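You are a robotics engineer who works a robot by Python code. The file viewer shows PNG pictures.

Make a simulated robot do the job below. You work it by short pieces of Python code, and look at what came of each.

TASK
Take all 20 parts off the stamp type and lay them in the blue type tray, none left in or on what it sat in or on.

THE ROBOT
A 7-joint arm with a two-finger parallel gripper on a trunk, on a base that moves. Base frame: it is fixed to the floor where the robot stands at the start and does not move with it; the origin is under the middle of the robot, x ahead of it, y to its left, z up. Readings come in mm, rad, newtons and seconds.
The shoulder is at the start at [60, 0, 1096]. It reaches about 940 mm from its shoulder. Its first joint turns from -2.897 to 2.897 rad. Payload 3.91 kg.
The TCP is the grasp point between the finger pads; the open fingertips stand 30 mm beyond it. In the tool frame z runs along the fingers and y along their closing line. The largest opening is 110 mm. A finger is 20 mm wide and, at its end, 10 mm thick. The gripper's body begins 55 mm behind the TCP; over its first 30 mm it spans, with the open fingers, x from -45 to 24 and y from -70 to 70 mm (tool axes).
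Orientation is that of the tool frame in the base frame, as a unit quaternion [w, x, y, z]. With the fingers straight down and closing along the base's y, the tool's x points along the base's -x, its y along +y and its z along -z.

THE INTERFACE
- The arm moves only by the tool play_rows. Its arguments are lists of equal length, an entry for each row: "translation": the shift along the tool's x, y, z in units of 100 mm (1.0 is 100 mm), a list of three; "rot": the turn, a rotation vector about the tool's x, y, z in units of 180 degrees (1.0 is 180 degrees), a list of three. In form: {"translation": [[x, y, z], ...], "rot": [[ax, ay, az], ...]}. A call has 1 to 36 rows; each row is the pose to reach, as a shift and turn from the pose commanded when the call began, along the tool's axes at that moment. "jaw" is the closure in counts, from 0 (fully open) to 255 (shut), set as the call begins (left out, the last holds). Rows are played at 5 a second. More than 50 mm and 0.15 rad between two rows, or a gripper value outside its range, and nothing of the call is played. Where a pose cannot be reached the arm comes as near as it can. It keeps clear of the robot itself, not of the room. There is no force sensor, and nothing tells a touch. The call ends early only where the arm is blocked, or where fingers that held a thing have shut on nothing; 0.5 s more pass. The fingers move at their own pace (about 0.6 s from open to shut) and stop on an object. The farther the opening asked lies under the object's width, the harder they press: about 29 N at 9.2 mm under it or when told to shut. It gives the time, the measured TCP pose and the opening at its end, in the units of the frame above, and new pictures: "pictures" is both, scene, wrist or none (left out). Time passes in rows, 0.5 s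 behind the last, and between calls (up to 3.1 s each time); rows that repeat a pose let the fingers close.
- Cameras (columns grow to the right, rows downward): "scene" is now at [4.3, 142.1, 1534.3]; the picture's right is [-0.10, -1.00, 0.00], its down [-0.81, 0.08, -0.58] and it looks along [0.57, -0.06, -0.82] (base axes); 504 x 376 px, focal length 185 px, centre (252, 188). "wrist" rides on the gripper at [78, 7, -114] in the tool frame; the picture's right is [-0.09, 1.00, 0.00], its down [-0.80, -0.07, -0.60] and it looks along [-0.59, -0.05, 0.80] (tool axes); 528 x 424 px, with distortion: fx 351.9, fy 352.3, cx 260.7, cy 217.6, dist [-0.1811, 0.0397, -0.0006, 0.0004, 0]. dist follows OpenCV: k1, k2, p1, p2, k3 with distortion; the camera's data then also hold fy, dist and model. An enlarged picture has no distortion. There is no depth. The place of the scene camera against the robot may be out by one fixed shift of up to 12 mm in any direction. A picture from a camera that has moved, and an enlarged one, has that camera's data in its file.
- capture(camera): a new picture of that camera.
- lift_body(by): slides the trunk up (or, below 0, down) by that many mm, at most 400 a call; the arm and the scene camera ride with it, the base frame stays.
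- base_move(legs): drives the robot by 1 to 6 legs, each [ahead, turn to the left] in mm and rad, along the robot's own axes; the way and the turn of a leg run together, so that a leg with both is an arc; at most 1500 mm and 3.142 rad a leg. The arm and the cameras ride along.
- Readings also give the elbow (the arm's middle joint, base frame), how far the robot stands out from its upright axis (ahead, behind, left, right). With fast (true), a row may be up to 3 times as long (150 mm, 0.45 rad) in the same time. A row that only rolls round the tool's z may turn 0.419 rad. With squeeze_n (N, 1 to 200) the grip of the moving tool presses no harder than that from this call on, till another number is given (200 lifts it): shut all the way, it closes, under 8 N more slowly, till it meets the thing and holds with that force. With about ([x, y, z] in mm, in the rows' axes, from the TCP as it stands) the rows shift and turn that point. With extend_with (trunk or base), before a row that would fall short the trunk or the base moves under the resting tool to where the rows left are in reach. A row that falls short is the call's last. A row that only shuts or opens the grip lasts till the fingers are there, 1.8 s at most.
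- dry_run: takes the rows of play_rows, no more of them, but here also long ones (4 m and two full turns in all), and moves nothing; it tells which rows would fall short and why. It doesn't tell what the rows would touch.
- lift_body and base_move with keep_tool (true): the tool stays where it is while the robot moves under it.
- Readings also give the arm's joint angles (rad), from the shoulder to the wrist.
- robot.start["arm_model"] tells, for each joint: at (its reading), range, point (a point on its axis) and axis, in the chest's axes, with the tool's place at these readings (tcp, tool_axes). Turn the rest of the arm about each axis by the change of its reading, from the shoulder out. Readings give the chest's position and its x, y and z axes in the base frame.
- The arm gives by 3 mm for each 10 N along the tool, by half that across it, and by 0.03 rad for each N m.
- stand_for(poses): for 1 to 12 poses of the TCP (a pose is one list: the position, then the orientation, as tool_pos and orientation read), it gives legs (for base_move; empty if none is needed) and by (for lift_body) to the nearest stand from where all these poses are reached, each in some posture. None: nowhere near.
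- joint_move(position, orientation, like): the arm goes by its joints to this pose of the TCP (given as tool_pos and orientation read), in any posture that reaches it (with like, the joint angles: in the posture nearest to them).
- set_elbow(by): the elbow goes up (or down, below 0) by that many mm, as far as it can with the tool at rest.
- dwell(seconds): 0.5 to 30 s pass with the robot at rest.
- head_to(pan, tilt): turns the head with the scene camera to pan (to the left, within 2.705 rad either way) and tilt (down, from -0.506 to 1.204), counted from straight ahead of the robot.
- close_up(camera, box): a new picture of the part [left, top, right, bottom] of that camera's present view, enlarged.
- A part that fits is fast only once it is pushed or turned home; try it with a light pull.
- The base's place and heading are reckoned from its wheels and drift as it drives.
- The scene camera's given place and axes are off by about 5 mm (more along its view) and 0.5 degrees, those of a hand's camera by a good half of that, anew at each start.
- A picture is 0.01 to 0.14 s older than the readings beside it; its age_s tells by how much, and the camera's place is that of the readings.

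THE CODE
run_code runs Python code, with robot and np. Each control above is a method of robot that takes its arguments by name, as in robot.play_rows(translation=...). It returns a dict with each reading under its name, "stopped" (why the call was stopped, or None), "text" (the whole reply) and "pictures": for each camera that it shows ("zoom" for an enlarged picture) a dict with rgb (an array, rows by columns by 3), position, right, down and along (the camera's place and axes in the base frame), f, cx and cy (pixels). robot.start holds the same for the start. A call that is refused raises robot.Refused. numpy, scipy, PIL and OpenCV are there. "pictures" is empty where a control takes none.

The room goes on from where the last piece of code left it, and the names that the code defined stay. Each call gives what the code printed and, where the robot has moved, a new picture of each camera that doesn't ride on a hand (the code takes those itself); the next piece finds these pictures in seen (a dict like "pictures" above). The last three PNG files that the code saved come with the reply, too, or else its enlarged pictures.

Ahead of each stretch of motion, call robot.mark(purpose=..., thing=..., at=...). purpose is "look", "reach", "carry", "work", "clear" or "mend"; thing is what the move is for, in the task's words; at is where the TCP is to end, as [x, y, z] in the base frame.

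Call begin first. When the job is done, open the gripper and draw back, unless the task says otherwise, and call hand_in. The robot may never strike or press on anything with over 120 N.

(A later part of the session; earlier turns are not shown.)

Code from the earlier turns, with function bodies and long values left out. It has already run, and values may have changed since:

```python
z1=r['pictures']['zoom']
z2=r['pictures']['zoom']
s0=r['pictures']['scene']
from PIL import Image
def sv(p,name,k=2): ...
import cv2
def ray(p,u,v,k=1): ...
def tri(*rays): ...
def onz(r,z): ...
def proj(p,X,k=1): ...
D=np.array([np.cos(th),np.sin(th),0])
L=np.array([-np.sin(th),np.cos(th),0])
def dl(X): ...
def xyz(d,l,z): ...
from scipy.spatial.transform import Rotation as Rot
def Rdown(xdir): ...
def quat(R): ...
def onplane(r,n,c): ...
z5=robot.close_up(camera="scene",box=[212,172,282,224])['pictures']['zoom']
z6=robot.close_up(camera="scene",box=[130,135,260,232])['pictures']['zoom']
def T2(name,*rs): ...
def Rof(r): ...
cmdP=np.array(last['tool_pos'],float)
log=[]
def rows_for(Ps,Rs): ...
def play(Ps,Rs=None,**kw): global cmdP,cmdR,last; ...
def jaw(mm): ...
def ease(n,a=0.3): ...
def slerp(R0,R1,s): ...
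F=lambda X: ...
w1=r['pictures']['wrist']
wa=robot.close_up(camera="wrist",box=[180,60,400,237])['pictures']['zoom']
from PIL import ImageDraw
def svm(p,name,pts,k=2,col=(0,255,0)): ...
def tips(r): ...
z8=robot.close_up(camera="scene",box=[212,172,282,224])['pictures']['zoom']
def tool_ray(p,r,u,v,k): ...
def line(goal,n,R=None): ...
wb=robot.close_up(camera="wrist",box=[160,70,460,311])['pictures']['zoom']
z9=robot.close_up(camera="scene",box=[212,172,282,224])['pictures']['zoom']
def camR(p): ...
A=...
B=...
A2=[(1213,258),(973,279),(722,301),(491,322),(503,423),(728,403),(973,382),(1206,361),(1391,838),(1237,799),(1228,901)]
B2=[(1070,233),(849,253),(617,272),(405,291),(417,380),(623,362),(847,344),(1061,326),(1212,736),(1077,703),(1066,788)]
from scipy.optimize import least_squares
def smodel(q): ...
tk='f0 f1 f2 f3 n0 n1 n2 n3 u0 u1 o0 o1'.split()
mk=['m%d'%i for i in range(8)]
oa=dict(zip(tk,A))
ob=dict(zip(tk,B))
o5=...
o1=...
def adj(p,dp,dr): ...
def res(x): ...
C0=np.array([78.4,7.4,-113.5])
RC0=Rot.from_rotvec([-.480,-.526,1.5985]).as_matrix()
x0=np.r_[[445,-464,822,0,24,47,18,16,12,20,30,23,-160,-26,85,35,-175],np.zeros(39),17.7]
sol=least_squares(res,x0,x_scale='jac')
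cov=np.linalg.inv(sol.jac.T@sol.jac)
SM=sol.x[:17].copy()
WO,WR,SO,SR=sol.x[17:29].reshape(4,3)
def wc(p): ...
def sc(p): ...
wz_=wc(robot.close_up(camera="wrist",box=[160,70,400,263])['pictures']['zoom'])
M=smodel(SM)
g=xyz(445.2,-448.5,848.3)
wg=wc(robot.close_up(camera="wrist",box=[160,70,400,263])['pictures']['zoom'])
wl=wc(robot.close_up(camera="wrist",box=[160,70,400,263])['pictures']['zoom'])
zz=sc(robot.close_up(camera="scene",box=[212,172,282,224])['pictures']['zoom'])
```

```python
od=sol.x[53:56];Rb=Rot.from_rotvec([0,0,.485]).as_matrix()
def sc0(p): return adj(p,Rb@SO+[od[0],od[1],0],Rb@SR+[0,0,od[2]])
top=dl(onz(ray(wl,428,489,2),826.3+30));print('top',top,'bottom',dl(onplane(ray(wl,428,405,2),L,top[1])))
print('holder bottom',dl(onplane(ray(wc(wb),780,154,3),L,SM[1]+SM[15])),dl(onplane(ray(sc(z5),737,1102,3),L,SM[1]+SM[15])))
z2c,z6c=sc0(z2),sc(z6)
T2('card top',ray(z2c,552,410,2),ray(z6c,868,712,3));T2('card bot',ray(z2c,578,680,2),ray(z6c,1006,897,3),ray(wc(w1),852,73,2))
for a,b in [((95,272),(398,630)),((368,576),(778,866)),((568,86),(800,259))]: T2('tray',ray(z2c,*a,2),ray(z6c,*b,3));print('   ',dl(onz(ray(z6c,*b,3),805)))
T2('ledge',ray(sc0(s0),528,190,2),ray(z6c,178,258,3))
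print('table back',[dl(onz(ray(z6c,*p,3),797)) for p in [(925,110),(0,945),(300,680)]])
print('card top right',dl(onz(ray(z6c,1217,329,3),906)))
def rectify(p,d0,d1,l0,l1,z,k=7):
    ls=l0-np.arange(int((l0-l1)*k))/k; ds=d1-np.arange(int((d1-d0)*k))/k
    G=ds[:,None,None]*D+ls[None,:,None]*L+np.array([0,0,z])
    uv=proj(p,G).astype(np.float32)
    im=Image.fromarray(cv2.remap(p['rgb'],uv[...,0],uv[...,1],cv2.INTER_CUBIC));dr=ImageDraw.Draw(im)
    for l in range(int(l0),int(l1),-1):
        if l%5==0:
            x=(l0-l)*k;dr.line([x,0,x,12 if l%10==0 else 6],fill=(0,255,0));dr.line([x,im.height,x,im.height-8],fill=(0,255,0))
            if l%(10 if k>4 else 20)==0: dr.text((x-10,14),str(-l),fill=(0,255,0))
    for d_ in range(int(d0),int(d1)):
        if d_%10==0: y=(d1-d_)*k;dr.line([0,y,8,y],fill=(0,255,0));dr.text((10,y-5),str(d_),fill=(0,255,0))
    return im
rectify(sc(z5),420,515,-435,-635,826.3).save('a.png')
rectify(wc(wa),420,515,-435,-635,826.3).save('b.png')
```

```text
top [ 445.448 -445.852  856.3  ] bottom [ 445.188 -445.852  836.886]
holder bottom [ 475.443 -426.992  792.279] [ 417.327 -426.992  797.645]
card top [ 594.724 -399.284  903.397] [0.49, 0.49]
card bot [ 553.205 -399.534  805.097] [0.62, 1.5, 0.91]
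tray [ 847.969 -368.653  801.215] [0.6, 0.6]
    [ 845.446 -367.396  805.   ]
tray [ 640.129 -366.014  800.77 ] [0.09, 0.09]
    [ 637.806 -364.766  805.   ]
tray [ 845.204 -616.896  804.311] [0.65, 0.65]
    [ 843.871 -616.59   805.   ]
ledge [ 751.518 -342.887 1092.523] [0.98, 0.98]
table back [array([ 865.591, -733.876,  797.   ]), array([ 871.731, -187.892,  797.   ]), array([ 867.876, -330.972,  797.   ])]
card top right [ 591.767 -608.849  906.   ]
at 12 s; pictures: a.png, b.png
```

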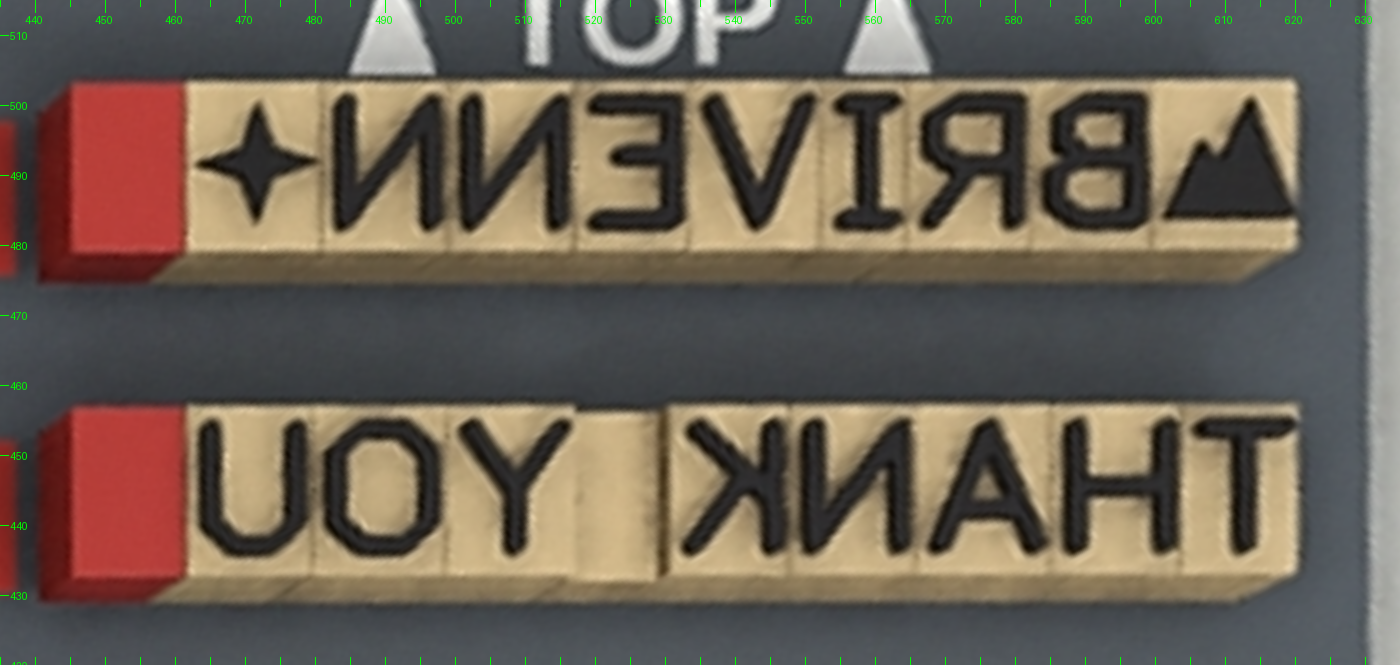

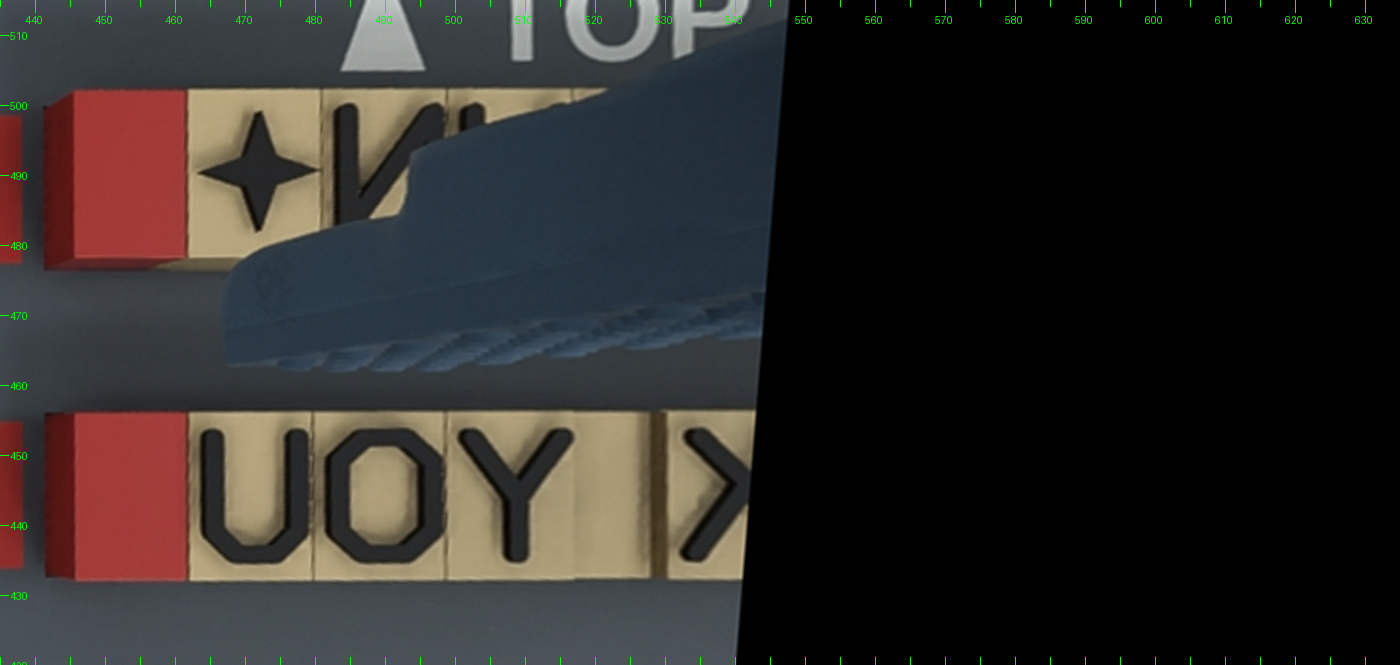

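```python
def arch(p0,p1,up0=0,dn1=14,peak=978,vmax=46,acc=16,v0=8):
    p0=np.array(p0,float);p1=np.array(p1,float)
    a=p0+[0,0,up0];b=p1+[0,0,dn1];zc=(peak-(a[2]+b[2])/8)/0.75
    t=np.linspace(0,1,400)[:,None]
    c=(1-t)**3*a+3*(1-t)**2*t*np.r_[a[:2],zc]+3*(1-t)*t*t*np.r_[b[:2],zc]+t**3*b
    c=np.vstack([p0,c,p1]);s=np.r_[0,np.cumsum(np.linalg.norm(np.diff(c,axis=0),axis=1))]
    n=3
    while True:
        i=np.arange(n);st=np.minimum(vmax,np.minimum(v0+acc*i,5+0.8*acc*(n-1-i)))
        if st.sum()>=s[-1]:break
        n+=1
    ss=np.cumsum(st)*s[-1]/st.sum()
    return [np.array([np.interp(x,s,c[:,j]) for j in range(3)]) for x in ss]
def cardclear(Ps):
    Q=np.array([dl(p) for p in Ps]);u=np.linspace(0,len(Q)-1,300);Q=np.stack([np.interp(u,np.arange(len(Q)),Q[:,j]) for j in range(3)],1)
    m=[]
    for hw,zb in [(12,-42),(30,-30),(38,0),(72,55)]:
        m.append(np.hypot(np.maximum(0,abs(Q[:,0]-594)-hw),np.maximum(0,Q[:,2]+zb-906)).min())
    return np.round(m,1)
Ps=arch(cmdP,xyz(770,-582,856),dn1=5);print(len(Ps),cardclear([cmdP]+Ps))
assert cardclear([cmdP]+Ps).min()>15
r=play(Ps,pictures="both");print(r['joint angles'],r['chest position'])
w3=wc(r['pictures']['wrist']);sv(w3,'a.png',2)
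zz=sc(robot.close_up(camera="scene",box=[110,90,280,217])['pictures']['zoom']); sv(zz,'b.png',2)
```

```text
14 [29.1 38.5 66.4 81.5]
t 15.5 at [ 771.486 -581.252  855.   ] err [ 1.486  0.748 -1.   ] rot mrad [0.615 2.761 3.861] gap 22.8
[-0.394, 1.255, 0.218, 0.78, -0.23, 1.127, 1.208] [190.7, -162.5, 1096.3]
at 15 s; pictures: scene, a.png, b.png
```

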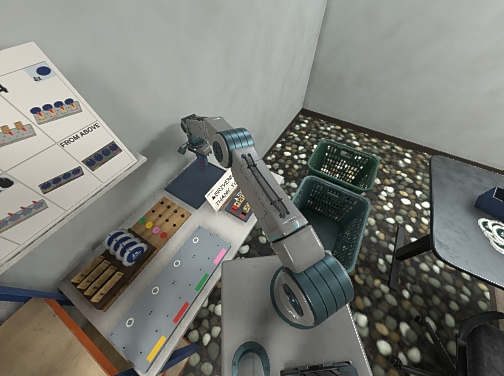

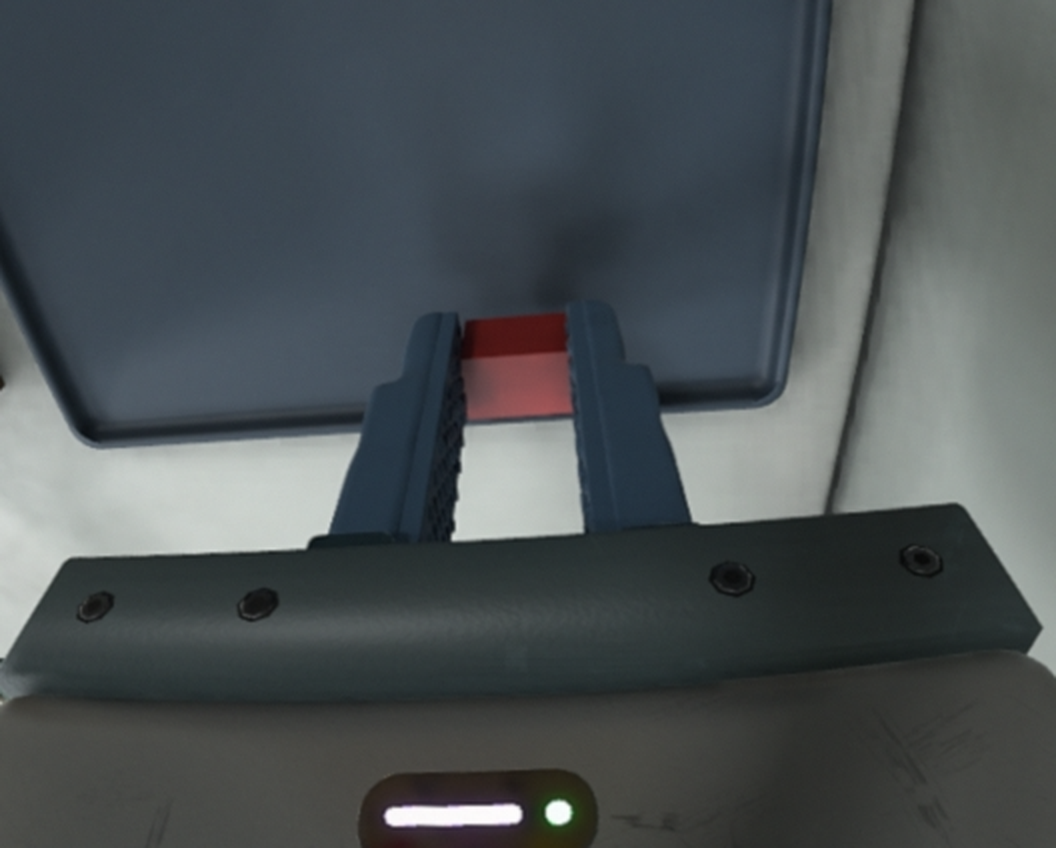

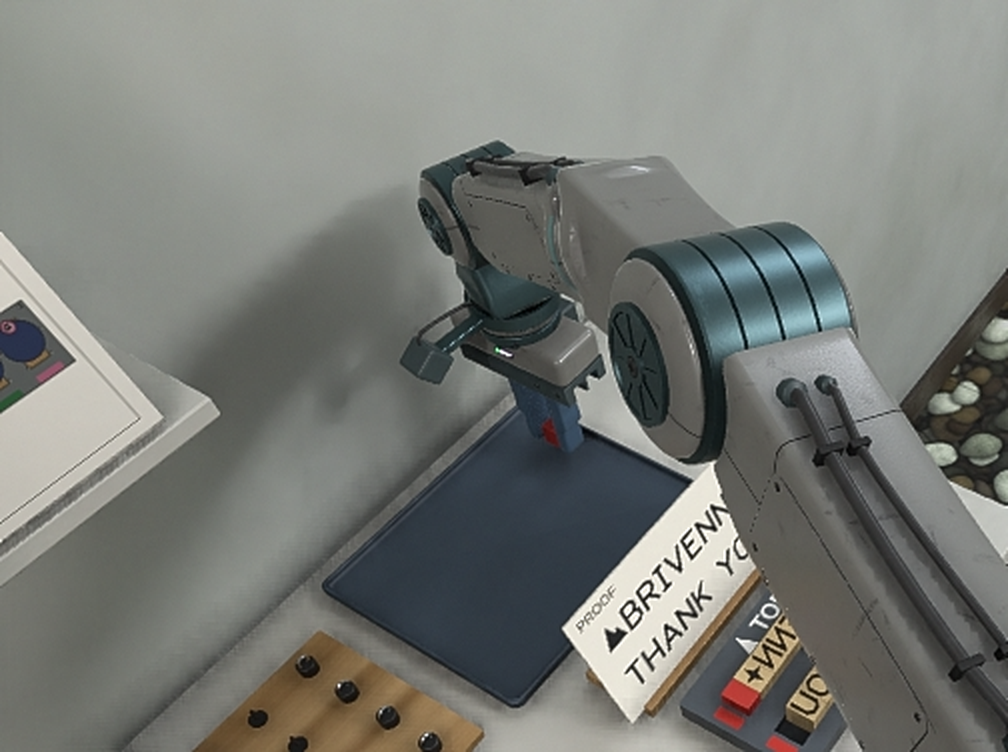

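```python
for z in (798,802,806,810):
    print(z,[dl(onz(ray(w3,*p,2),z))[:2] for p in [(0,281),(72,432),(788,380),(830,10),(200,441),(720,409)]], [dl(onz(ray(z6c,*p,3),z))[:2] for p in [(840,812),(600,433),(960,340)]])
print('wall',[dl(onz(ray(w3,*p,2),797)) for p in [(830,505),(915,10)]])
t1=wc(robot.close_up(camera="wrist",box=[330,130,440,218])['pictures']['zoom']);sv(t1,'a.png',2)
t2=wc(robot.close_up(camera="wrist",box=[0,150,110,238])['pictures']['zoom']);sv(t2,'b.png',2)
```

```text
798 [array([ 624.826, -560.196]), array([ 624.221, -613.323]), array([ 845.773, -613.017]), array([ 845.978, -516.304]), array([ 668.369, -620.396]), array([ 826.553, -621.562])] [array([ 636.968, -397.844]), array([ 855.01, -492.3 ]), array([ 752.715, -619.669])]
802 [array([ 628.526, -558.861]), array([ 627.935, -610.722]), array([ 844.207, -610.423]), array([ 844.407, -516.015]), array([ 671.032, -617.626]), array([ 825.445, -618.764])] [array([ 634.71 , -396.526]), array([ 851.567, -490.469]), array([ 749.827, -617.147])]
806 [array([ 632.226, -557.526]), array([ 631.65 , -608.121]), array([ 842.641, -607.829]), array([ 842.837, -515.726]), array([ 673.694, -614.856]), array([ 824.337, -615.967])] [array([ 632.451, -395.209]), array([ 848.124, -488.639]), array([ 746.94 , -614.624])]
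810 [array([ 635.927, -556.191]), array([ 635.365, -605.52 ]), array([ 841.075, -605.235]), array([ 841.266, -515.438]), array([ 676.357, -612.087]), array([ 823.23 , -613.169])] [array([ 630.192, -393.891]), array([ 844.681, -486.808]), array([ 744.053, -612.102])]
wall [array([ 867.775, -663.92 ,  797.   ]), array([ 866.761, -516.111,  797.   ])]
at 15 s; pictures: a.png, b.png
```

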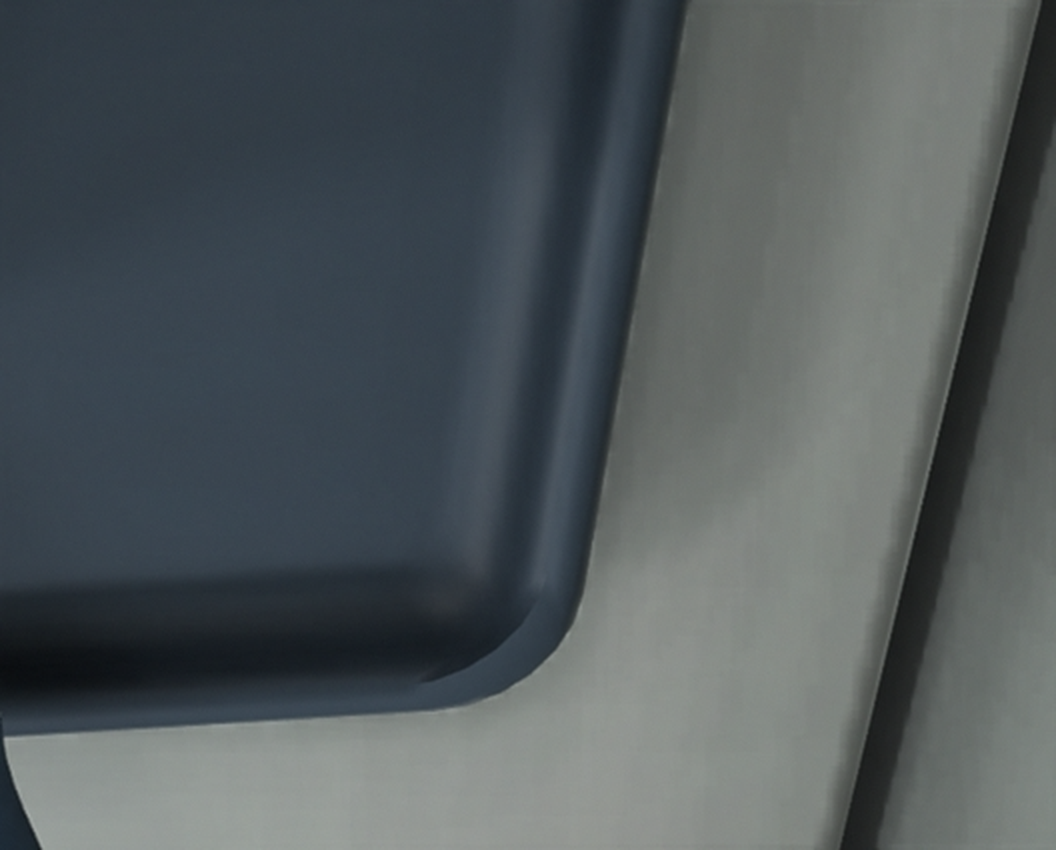

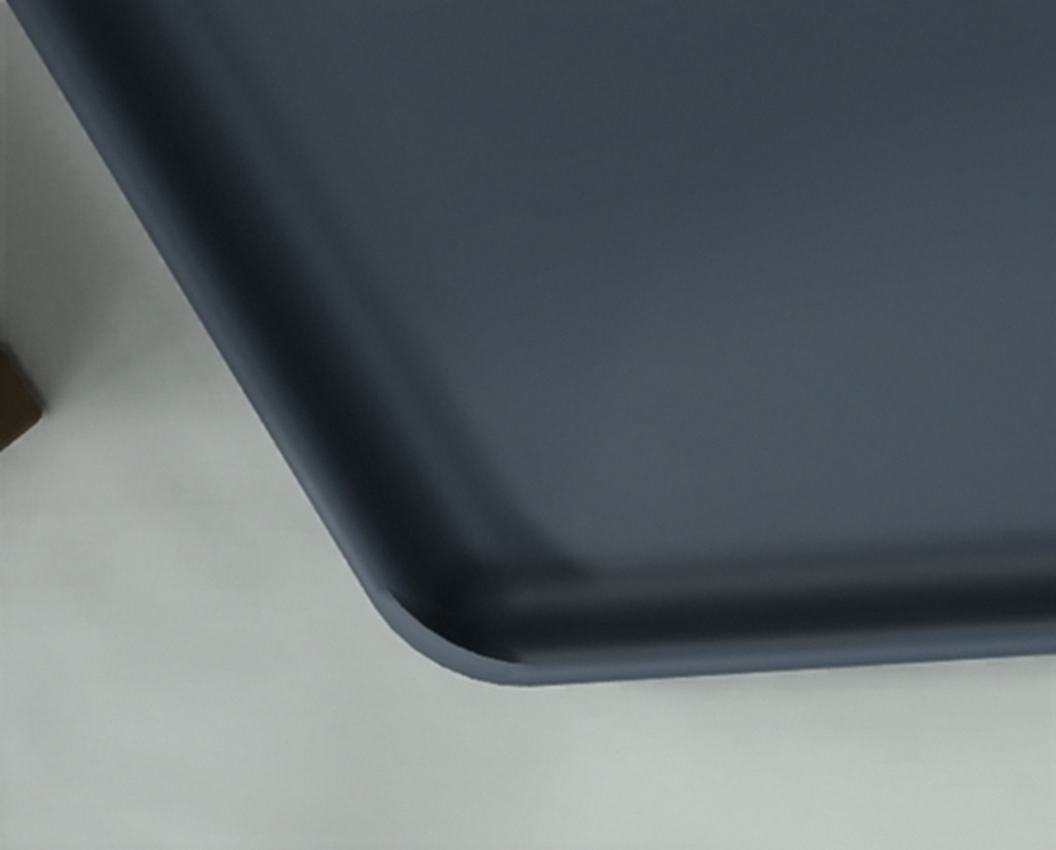

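```python
BOX=[190,110,330,222]
def wz_(box=BOX): return wc(robot.close_up(camera="wrist",box=box)['pictures']['zoom'])
p0=wz_()
r=play(*line(xyz(770,-582,840.5),3));p1=wz_()
robot.mark(purpose="clear",thing="red stop in the blue type tray",at=F(xyz(770,-582,865)))
r=play([cmdP],jaw=jaw(33));p2=wz_()
def cat(ps,name,k=1):
    im=Image.fromarray(np.hstack([p['rgb'] for p in ps]));im.resize((int(im.width*k),int(im.height*k)),Image.LANCZOS).save(name)
cat([p0,p1,p2],'a.png')
for p in (p0,p1,p2):
    c=p['rgb'][:,235:275].astype(float).mean(1);red=c[:,0]-c[:,2];i=np.where(red>20)[0];print(i.min(),i.max())
```

```text
t 16.3 at [ 769.728 -580.76   845.   ] err [-0.272  1.24   4.5  ] rot mrad [0.615 2.761 3.861] gap 22.8
t 17.0 at [ 771.197 -580.454  840.2  ] err [ 1.197  1.546 -0.3  ] rot mrad [0.615 2.761 3.861] gap 32.9
188 372
187 373
206 398
at 17 s; pictures: scene, a.png
```

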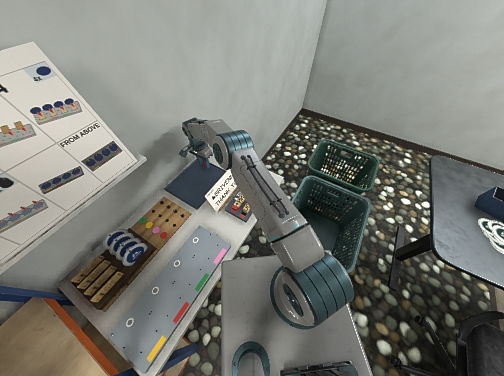

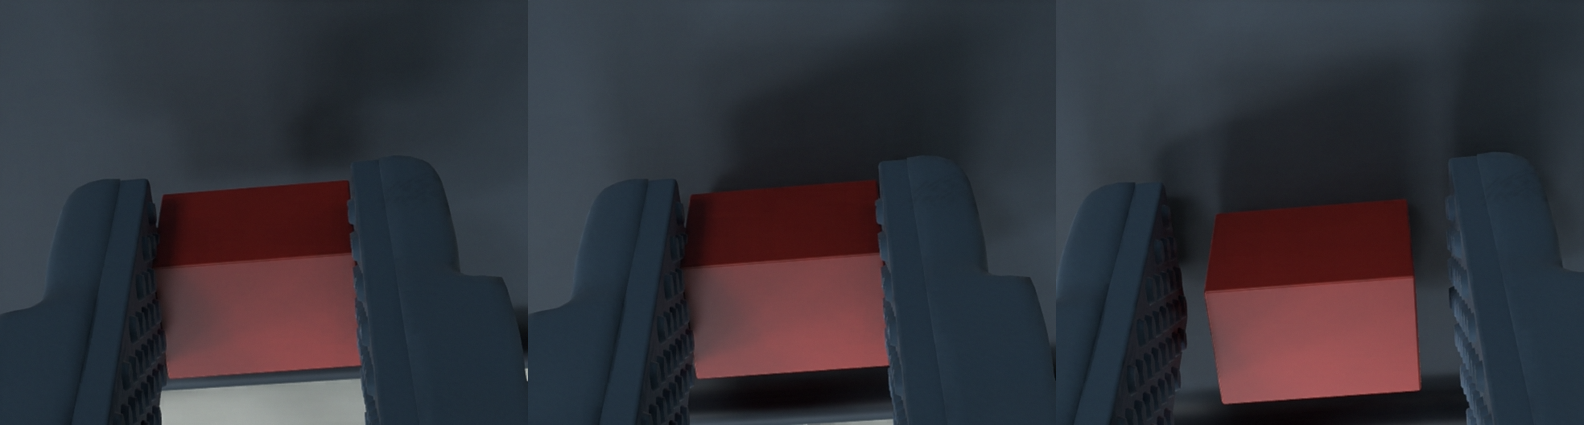

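```python
far=[('red stop',-445.5,-461.7),('star',-461.7,-481),('N',-481,-499.1),('N',-499.1,-517),('E',-517,-533.4),('V',-533.4,-552.1),('I',-552.1,-564.6),('R',-564.6,-582.1),('B',-582.1,-599.7),('mountain',-599.7,-620.4)]
near=[('U',-461.7,-479.7),('O',-479.7,-498.6),('Y',-498.6,-517.2),('space',-517.2,-530.4),('K',-530.4,-548),('N',-548,-566.1),('A',-566.1,-585.3),('H',-585.3,-603.7),('T',-603.7,-620.4)]
parts=[dict(name=n,l0=a,l1=b,d=dd+0.004*(-455-(a+b)/2)) for row,dd in ((far,491.3),(near,445.2)) for n,a,b in row]
rowsd=[770]*5+[726]*7+[682]*7
edge=-579+7;prev=770
for p,rd in zip(parts,rowsd):
    wd=p['l0']-p['l1']
    off=(wd/2 if p['l1']<-615 else 12.3 if wd<14 else 13.0)
    p['g']=xyz(p['d'],p['l1']+off,848.0 if p['name']!='space' else 847.3)
    if rd!=prev: edge=-593;prev=rd
    p['p']=xyz(rd,edge+off,p['g'][2]-3.0);edge+=wd+7
    print(p['name'],dl(p['g']),dl(p['p']))
def label(p): return p['name'] if 'stop' in p['name'] else "stamp type part "+p['name']
def reach(i):
    p=parts[i];Ps=arch(cmdP,p['g'],up0=12,dn1=18,peak=968,v0=12);cc=cardclear([cmdP]+Ps);assert cc[1:].min()>15,cc
    robot.mark(purpose="reach",thing=label(p),at=F(p['g']))
    r=play(Ps);show(i);return r
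def show(i):
    p=parts[i];q=wz_([150,80,390,273])
    svm(q,'a.png',[xyz(p['d']+s*12,l,826.3) for s in(-1,1) for l in (p['l0'],p['l1'])],2)
    Image.open('a.png').resize((792,638),Image.LANCZOS).save('a.png');p['pic']=q
def carry(i,dd=0,dlat=0):
    p=parts[i];r=play([cmdP+xyz(dd,dlat,0)],jaw=255)
    assert 21<r['finger_gap']<25 and not r['stopped']
    Ps=arch(cmdP,p['p'],up0=24,dn1=22,peak=978);cc=cardclear([cmdP]+Ps);assert cc.min()>12,cc
    robot.mark(purpose="carry",thing=label(p)+", to the blue type tray",at=F(p['p']))
    r=play(Ps);a=wz_([150,80,390,273])
    if r['stopped'] or not 21<r['finger_gap']<25 or r['tool_pos'][2]-cmdP[2]>3.5:
        sv(a,'a.png');print('CHECK');return False
    robot.mark(purpose="clear",thing=label(p)+" in the blue type tray",at=F(p['p']))
    r=play([cmdP],jaw=jaw(33));b=wz_([150,80,390,273])
    s=sc(robot.close_up(camera="scene",box=[212,172,282,224])['pictures']['zoom']);p['after']=s
    cat([a,b,dict(rgb=cv2.resize(s['rgb'],(570,425)))],'b.png');return True
r=reach(0)
```

```text
red stop [ 491.294 -448.7    848.   ] [ 770. -559.  845.]
star [ 491.365 -468.     848.   ] [ 770.  -535.8  845. ]
N [ 491.44 -486.1   848.  ] [ 770.  -509.5  845. ]
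N [ 491.512 -504.     848.   ] [ 770.  -484.4  845. ]
E [ 491.581 -520.4    848.   ] [ 770.  -459.5  845. ]
V [ 491.651 -539.1    848.   ] [ 726. -580.  845.]
I [ 491.713 -552.3    848.   ] [ 726. -555.  845.]
R [ 491.773 -569.1    848.   ] [ 726.  -534.8  845. ]
B [ 491.844 -586.7    848.   ] [ 726.  -510.3  845. ]
mountain [ 491.92 -610.05  848.  ] [ 726.   -488.35  845.  ]
U [ 445.263 -466.7    848.   ] [ 726. -458.  845.]
O [ 445.337 -485.6    848.   ] [ 726. -433.  845.]
Y [ 445.412 -504.2    848.   ] [ 682. -580.  845.]
space [ 445.475 -518.1    847.3  ] [ 682.  -555.1  844.3]
K [ 445.537 -535.     848.   ] [ 682.  -534.2  845. ]
N [ 445.608 -553.1    848.   ] [ 682.  -509.6  845. ]
A [ 445.683 -572.3    848.   ] [ 682.  -484.5  845. ]
H [ 445.758 -590.7    848.   ] [ 682.  -458.3  845. ]
T [ 445.828 -612.05   848.   ] [ 682.   -437.55  845.  ]
t 19.9 at [ 493.41  -446.685  847.8  ] err [ 2.115  2.015 -0.2  ] rot mrad [1.688 1.073 1.101] gap 33.1
at 20 s; pictures: scene, a.png
```

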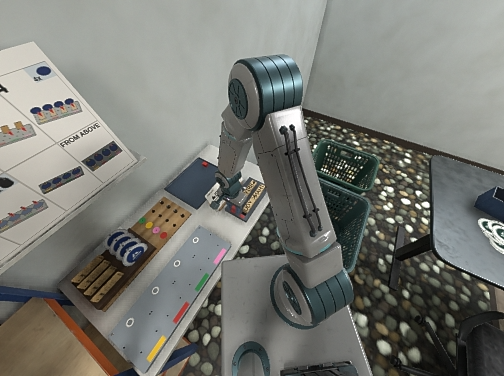

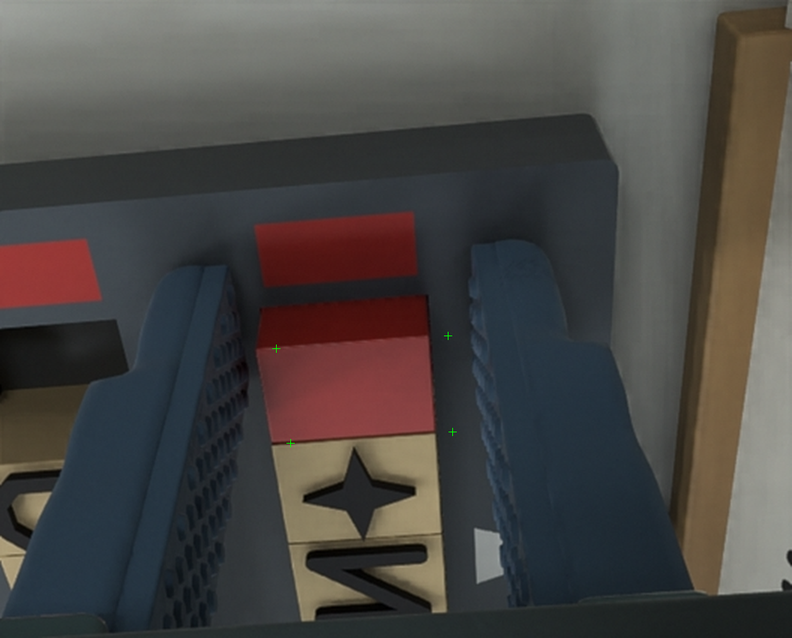

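```python
RCt=Rot.from_rotvec(WR).as_matrix()@RC0
def toolcam(p): return dict(p,position=C0+WO,right=RCt[:,0],down=RCt[:,1],along=RCt[:,2])
def trect(p,zt=21.7,k=8):
    xs=25-np.arange(65*k)/k;ys=-25+np.arange(50*k)/k
    G=np.stack(np.broadcast_arrays(xs[:,None],ys[None,:],zt),-1)
    uv=proj(toolcam(p),G).astype(np.float32);return cv2.remap(p['rgb'],uv[...,0],uv[...,1],cv2.INTER_CUBIC),xs,ys
def offs(p,zt=21.7,xr=(-9,-2)):
    im,xs,ys=trect(p,zt);c=im[(xs>xr[0])&(xs<xr[1])].astype(float);f=np.percentile(c[...,0]-c[...,2],70,axis=0)
    i=np.where(f>0.4*np.percentile(f[abs(ys)<12],80))[0];a,b=ys[i.min()],ys[i.max()];return (a+b)/2,b-a
print(offs(wg),offs(parts[0]['pic']))
def tview(p,zt=21.7):
    im=Image.fromarray(trect(p,zt)[0]);d=ImageDraw.Draw(im)
    for x in(-10,10): d.line([0,(25-x)*8,400,(25-x)*8],fill=(0,255,0))
    return np.array(im)
Image.fromarray(np.hstack([tview(wg),tview(parts[0]['pic'])])).save('a.png')
print([onz(ray(toolcam(wg),*uv,2),30) for uv in [(304,396),(536,378)]],onz(ray(toolcam(wb),328,680,3),30))
```

```text
(np.float64(0.5), np.float64(21.75)) (np.float64(-1.6875), np.float64(23.875))
[array([ 10.017, -12.33 ,  30.   ]), array([ 9.933, 12.274, 30.   ])] [-10.343 -18.328  30.   ]
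at 20 s; pictures: a.png
```

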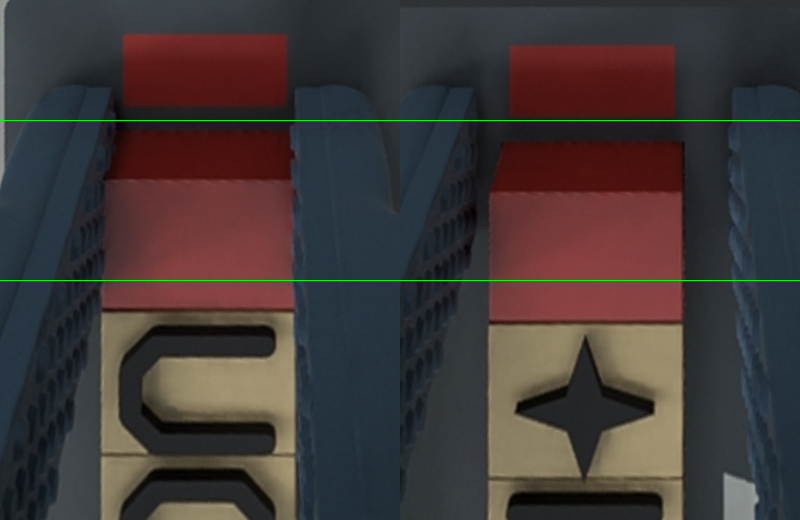

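```python
for p in parts[:5]: p['p']=p['p']+xyz(0,2,0)
carry(0,dd=-1.5)
```

```text
t 20.6 at [ 491.282 -447.455  848.8  ] err [1.488 1.245 0.8  ] rot mrad [-0.615 -2.761  3.861] gap 22.4
t 23.8 at [ 769.496 -557.682  845.9  ] err [-0.504 -0.682  0.9  ] rot mrad [0.    0.    1.101] gap 22.4
t 24.4 at [ 769.581 -557.501  845.5  ] err [-0.419 -0.501  0.5  ] rot mrad [0.    0.    1.101] gap 32.7
at 24 s; pictures: scene, b.png
```

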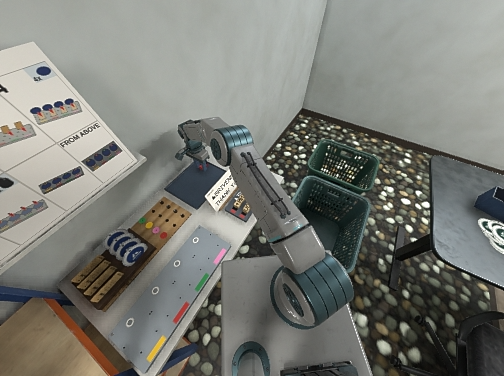

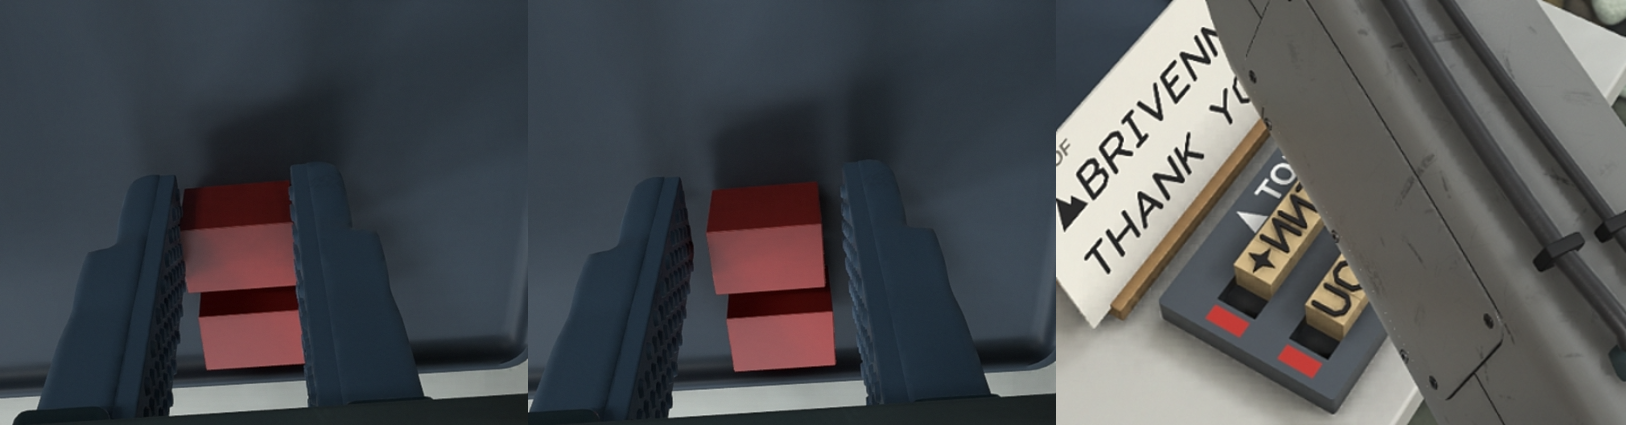

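```python
bias=np.array([-1.3,-1.0,0])
def reach(i):
    p=parts[i];g=p['g']+xyz(*bias);Ps=arch(cmdP,g,up0=12,dn1=18,peak=968,v0=12);cc=cardclear([cmdP]+Ps);assert cc[1:].min()>15,cc
    robot.mark(purpose="reach",thing=label(p),at=F(g))
    r=play(Ps);show(i);return r
def show(i):
    p=parts[i];q=wz_([150,80,390,273]);p['pic']=q;zt=p['g'][2]-(826.3 if p['name']!='space' else 824)
    p['off']=offs(q,zt);print(p['name'],'offset, width',p['off'])
    cat([q,dict(rgb=tview(q,zt)[:425])],'a.png')
r=reach(1)
```

```text
t 27.3 at [ 487.784 -468.123  847.5  ] err [-2.281  0.877 -0.5  ] rot mrad [0.    0.    3.861] gap 32.7
star offset, width (np.float64(2.25), np.float64(24.25))
at 27 s; pictures: scene, a.png
```

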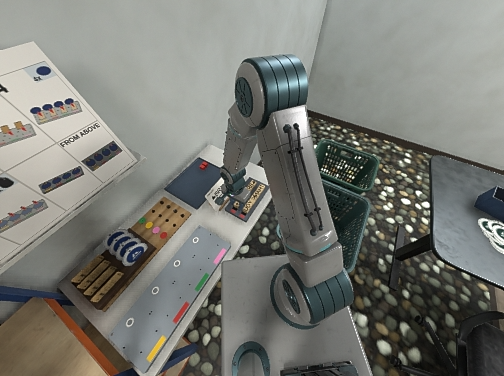

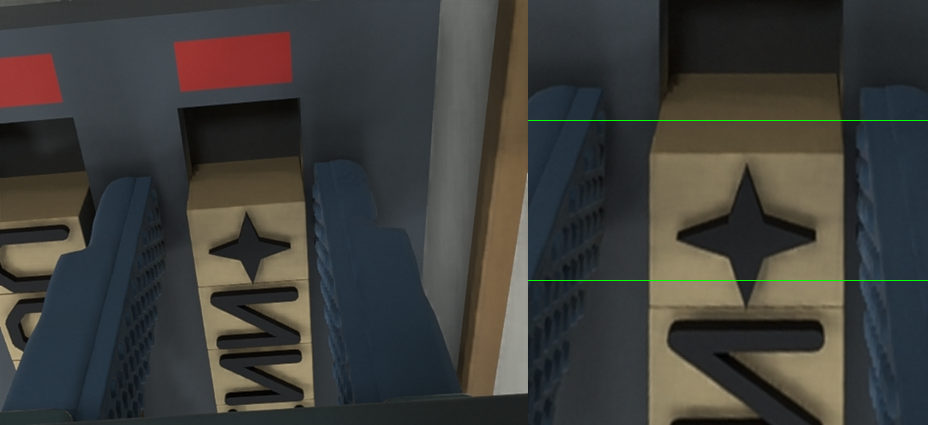

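```python
bias=np.array([-0.3,-1.0,0]);OPEN=34.5
def carry(i,dd=None,dlat=0):
    p=parts[i]
    if dd is None: dd=float(np.clip(p['off'][0],-3,3))
    r=play([cmdP+xyz(dd,dlat,0)],jaw=255)
    assert 21<r['finger_gap']<25 and not r['stopped']
    Ps=arch(cmdP,p['p'],up0=24,dn1=22,peak=978);cc=cardclear([cmdP]+Ps);assert cc.min()>12,cc
    robot.mark(purpose="carry",thing=label(p)+", to the blue type tray",at=F(p['p']))
    r=play(Ps);a=wz_([150,80,390,273])
    if r['stopped'] or not 21<r['finger_gap']<25 or r['tool_pos'][2]-cmdP[2]>3.5:
        sv(a,'a.png');print('CHECK');return False
    robot.mark(purpose="clear",thing=label(p)+" in the blue type tray",at=F(p['p']))
    r=play([cmdP],jaw=jaw(OPEN));b=wz_([150,80,390,273])
    s=sc(robot.close_up(camera="scene",box=[212,172,282,224])['pictures']['zoom']);p['after']=s
    cat([a,b,dict(rgb=cv2.resize(s['rgb'],(570,425)))],'b.png');return True
carry(1)
```

```text
t 27.9 at [ 491.542 -468.117  847.9  ] err [-0.773  0.883 -0.1  ] rot mrad [0.    0.    3.861] gap 22.9
t 31.0 at [ 769.605 -532.225  844.7  ] err [-0.395  1.575 -0.3  ] rot mrad [-1.073  1.688  3.861] gap 22.9
t 31.7 at [ 770.511 -532.649  843.3  ] err [ 0.511  1.151 -1.7  ] rot mrad [-1.073  1.688  3.861] gap 34.8
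at 32 s; pictures: scene, b.png
```

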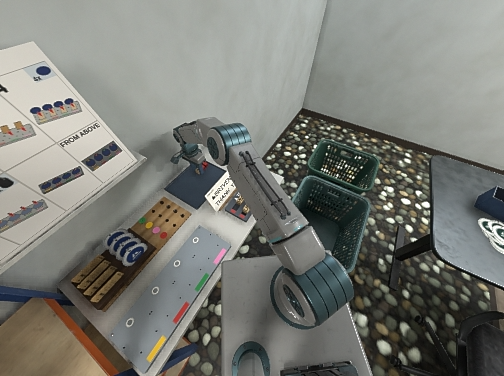

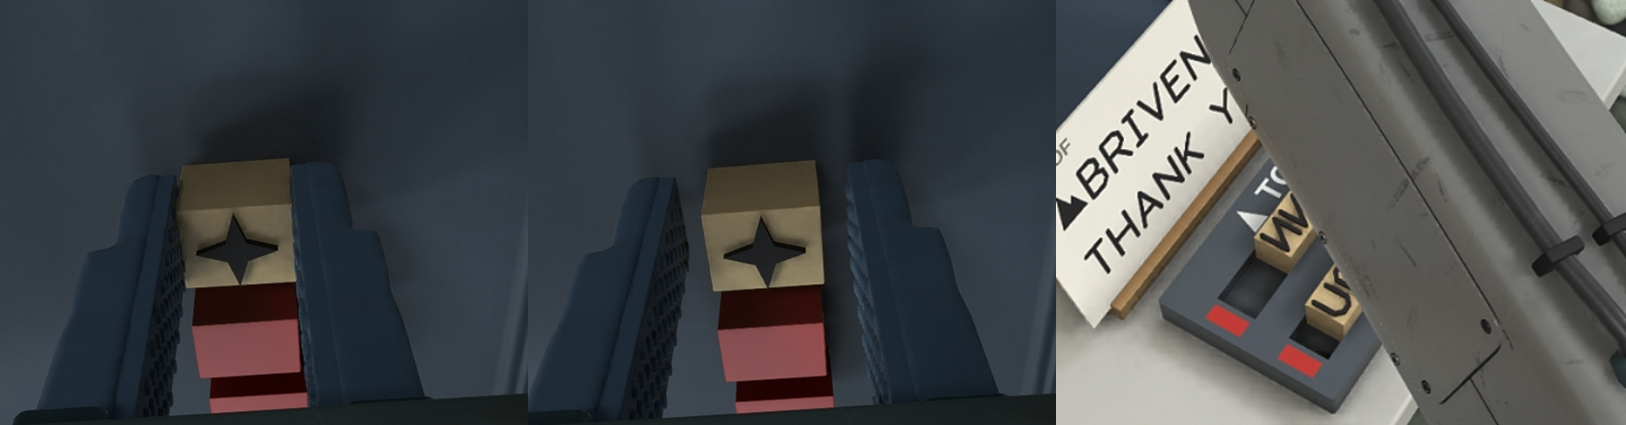

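```python
def seam(i):
    p=parts[i];zt=p['g'][2]-(826.3 if p['name']!='space' else 824);im,xs,ys=trect(p['pic'],zt)
    f=im[:,abs(ys-p['off'][0])<11,0].astype(float);f=np.percentile(f,85,axis=1)
    g=np.zeros_like(f);g[2:-2]=f[4:]-f[:-4]
    ex=p['l0']-dl(p['g'])[1];m=abs(xs-ex)<5;fr=xs[m][np.argmax(g[m])]
    return fr-(p['l0']-p['l1']),g[m].max()
print(seam(1))
def cycle(i):
    r=reach(i);p=parts[i];s,q=seam(i);print('seam',s,q)
    if r['stopped'] or abs(r['tool_pos'][2]-cmdP[2])>2.6 or abs(p['off'][0])>3.5 or not 23<p['off'][1]<25.5 or q<12 or (s>-11 and p['l1']>-615) or s+(p['l0']-p['l1'])<-2.5:
        print('CHECK before closing');return False
    return carry(i)
print(cycle(2))
```

```text
(np.float64(-13.425000000000011), np.float64(38.0))
t 34.6 at [ 490.947 -486.832  848.9  ] err [-0.193  0.268  0.9  ] rot mrad [0.    0.    1.101] gap 34.8
N offset, width (np.float64(-0.375), np.float64(24.25))
seam -14.225000000000023 21.0
t 35.2 at [ 490.814 -486.88   848.9  ] err [0.049 0.22  0.9  ] rot mrad [0.    0.    1.101] gap 23.1
t 38.3 at [ 768.497 -504.651  845.7  ] err [-1.503  2.849  0.7  ] rot mrad [0.    0.    1.101] gap 23.1
t 38.8 at [ 768.679 -504.736  845.4  ] err [-1.321  2.764  0.4  ] rot mrad [0.    0.    1.101] gap 34.9
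True
at 39 s; pictures: scene, a.png, b.png
```

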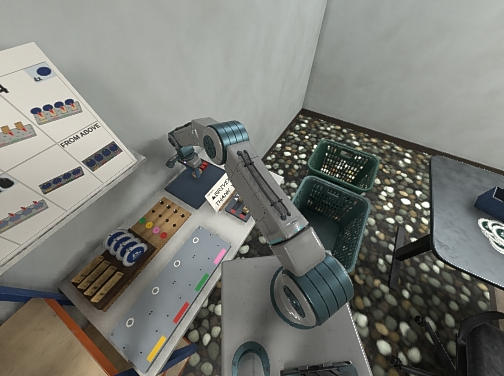

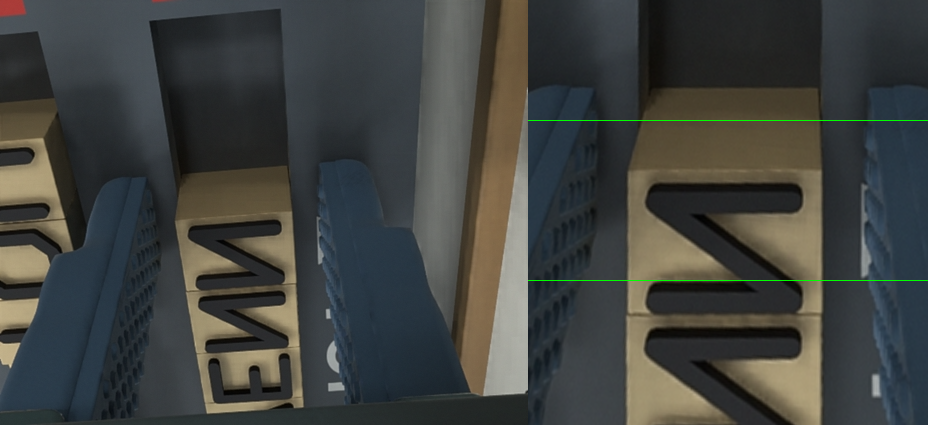

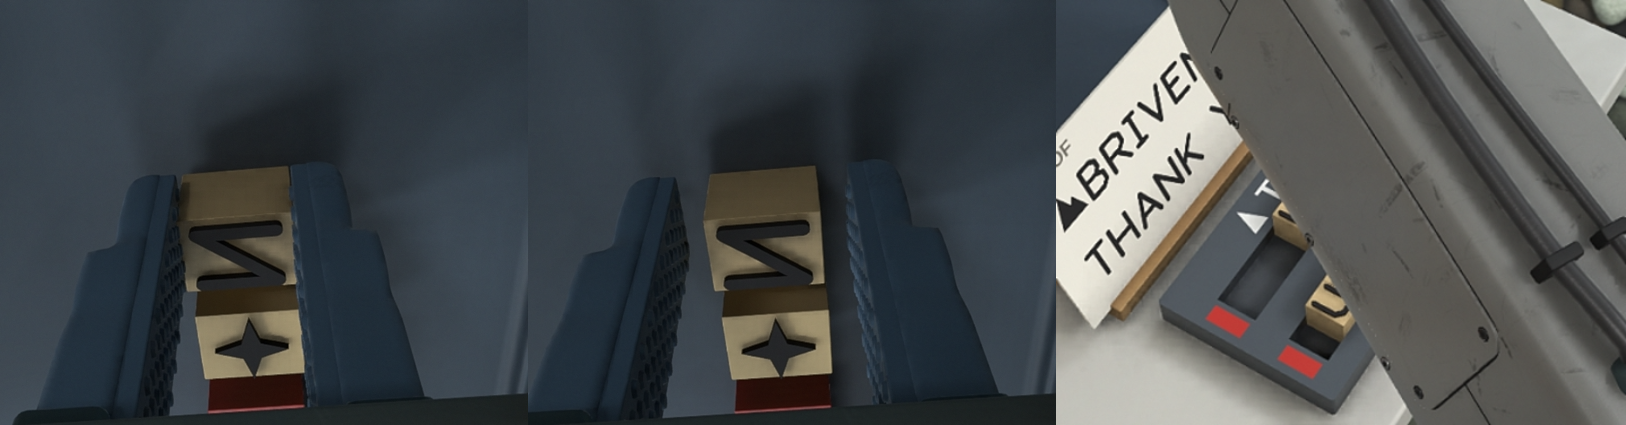

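```python
for zc in (120,135,150): print(zc,[dl(onz(ray(sc(z9),*uv,3),878+zc))[:2]-[443,-448] for uv in [(172,770),(275,862),(240,660),(350,858)]])
rowsd=[770]*4+[726]*7+[682]*8
prev=770
for p,rd in list(zip(parts,rowsd))[4:]:
    wd=p['l0']-p['l1'];off=dl(p['g'])[1]-p['l1']
    if rd!=prev: edge=-594;prev=rd
    p['p']=xyz(rd,edge+off,p['g'][2]-3.0);edge+=wd+7
def ledgeclear(Ps):
    Q=np.array([dl(p) for p in Ps]);u=np.linspace(0,len(Q)-1,300);Q=np.stack([np.interp(u,np.arange(len(Q)),Q[:,j]) for j in range(3)],1)
    return [round(float(np.linalg.norm(np.maximum(0,np.array([748,-346,1072])-(Q+o)),axis=1).min())) for o in ([30,115,155],[60,60,260],[74,28,125])]
for p in parts[3:]: print(p['name'],dl(p['p']),ledgeclear(arch(p['g'],p['p'],24,22,978)),cardclear(arch(p['g'],p['p'],24,22,978)))
print(cycle(3))
```

```text
120 [array([24.097, 93.78 ]), array([ 1.292, 98.364]), array([26.851, 72.64 ]), array([-7.966, 91.939])]
135 [array([17.216, 99.357]), array([ -4.952, 103.812]), array([19.892, 78.808]), array([-13.951,  97.567])]
150 [array([ 10.334, 104.934]), array([-11.196, 109.261]), array([12.934, 84.976]), array([-19.936, 103.195])]
N [ 770.  -482.4  845. ] [23, 76, 111] [23.2 26.5 46.9 30.9]
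E [ 726. -581.  845.] [114, 160, 187] [25.6 31.2 50.7 30.7]
V [ 726.  -557.6  845. ] [96, 148, 179] [25.5 31.2 50.7 30.6]
I [ 726.  -532.6  845. ] [73, 127, 161] [25.5 31.2 50.7 30.6]
R [ 726.  -512.4  845. ] [54, 106, 144] [25.6 31.1 50.6 30.5]
B [ 726.  -487.9  845. ] [32, 82, 123] [25.7 31.1 50.4 30.5]
mountain [ 726.   -465.95  845.  ] [13, 60, 104] [25.8 31.  50.2 30.5]
U [ 726.  -435.6  845. ] [7, 30, 66] [27.7 35.7 61.8 60. ]
O [ 682. -581.  845.] [125, 165, 189] [20.1 22.4 38.1 16. ]
Y [ 682.  -555.1  845. ] [103, 147, 175] [20.  22.6 38.3 16. ]
space [ 682.  -530.2  844.3] [82, 124, 156] [19.9 22.6 38.3 16. ]
K [ 682.  -509.3  845. ] [66, 103, 139] [20.  22.6 38.4 16. ]
N [ 682.  -484.7  845. ] [51, 79, 118] [20.1 22.5 38.2 16. ]
A [ 682.  -459.6  845. ] [45, 54, 97] [20.2 22.4 38.  16. ]
H [ 682.  -433.4  845. ] [45, 28, 74] [20.8 23.4 38.7 16. ]
T [ 682.   -412.65  845.  ] [45, 9, 58] [20.8 23.3 38.3 16. ]
t 41.7 at [ 491.164 -504.049  847.5  ] err [-0.048  0.951 -0.5  ] rot mrad [0.    0.    3.861] gap 34.4
N offset, width (np.float64(-0.625), np.float64(24.25))
seam -13.274999999999977 18.0
t 42.3 at [ 490.589 -504.332  847.5  ] err [ 0.002  0.668 -0.5  ] rot mrad [0.    0.    3.861] gap 22.8
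t 45.2 at [ 770.235 -481.612  844.8  ] err [ 0.235  0.788 -0.2  ] rot mrad [0.    0.    3.861] gap 22.8
t 45.8 at [ 768.101 -482.159  844.   ] err [-1.899  0.241 -1.   ] rot mrad [-1.073  1.688  3.861] gap 34.5
True
at 46 s; pictures: scene, a.png, b.png
```

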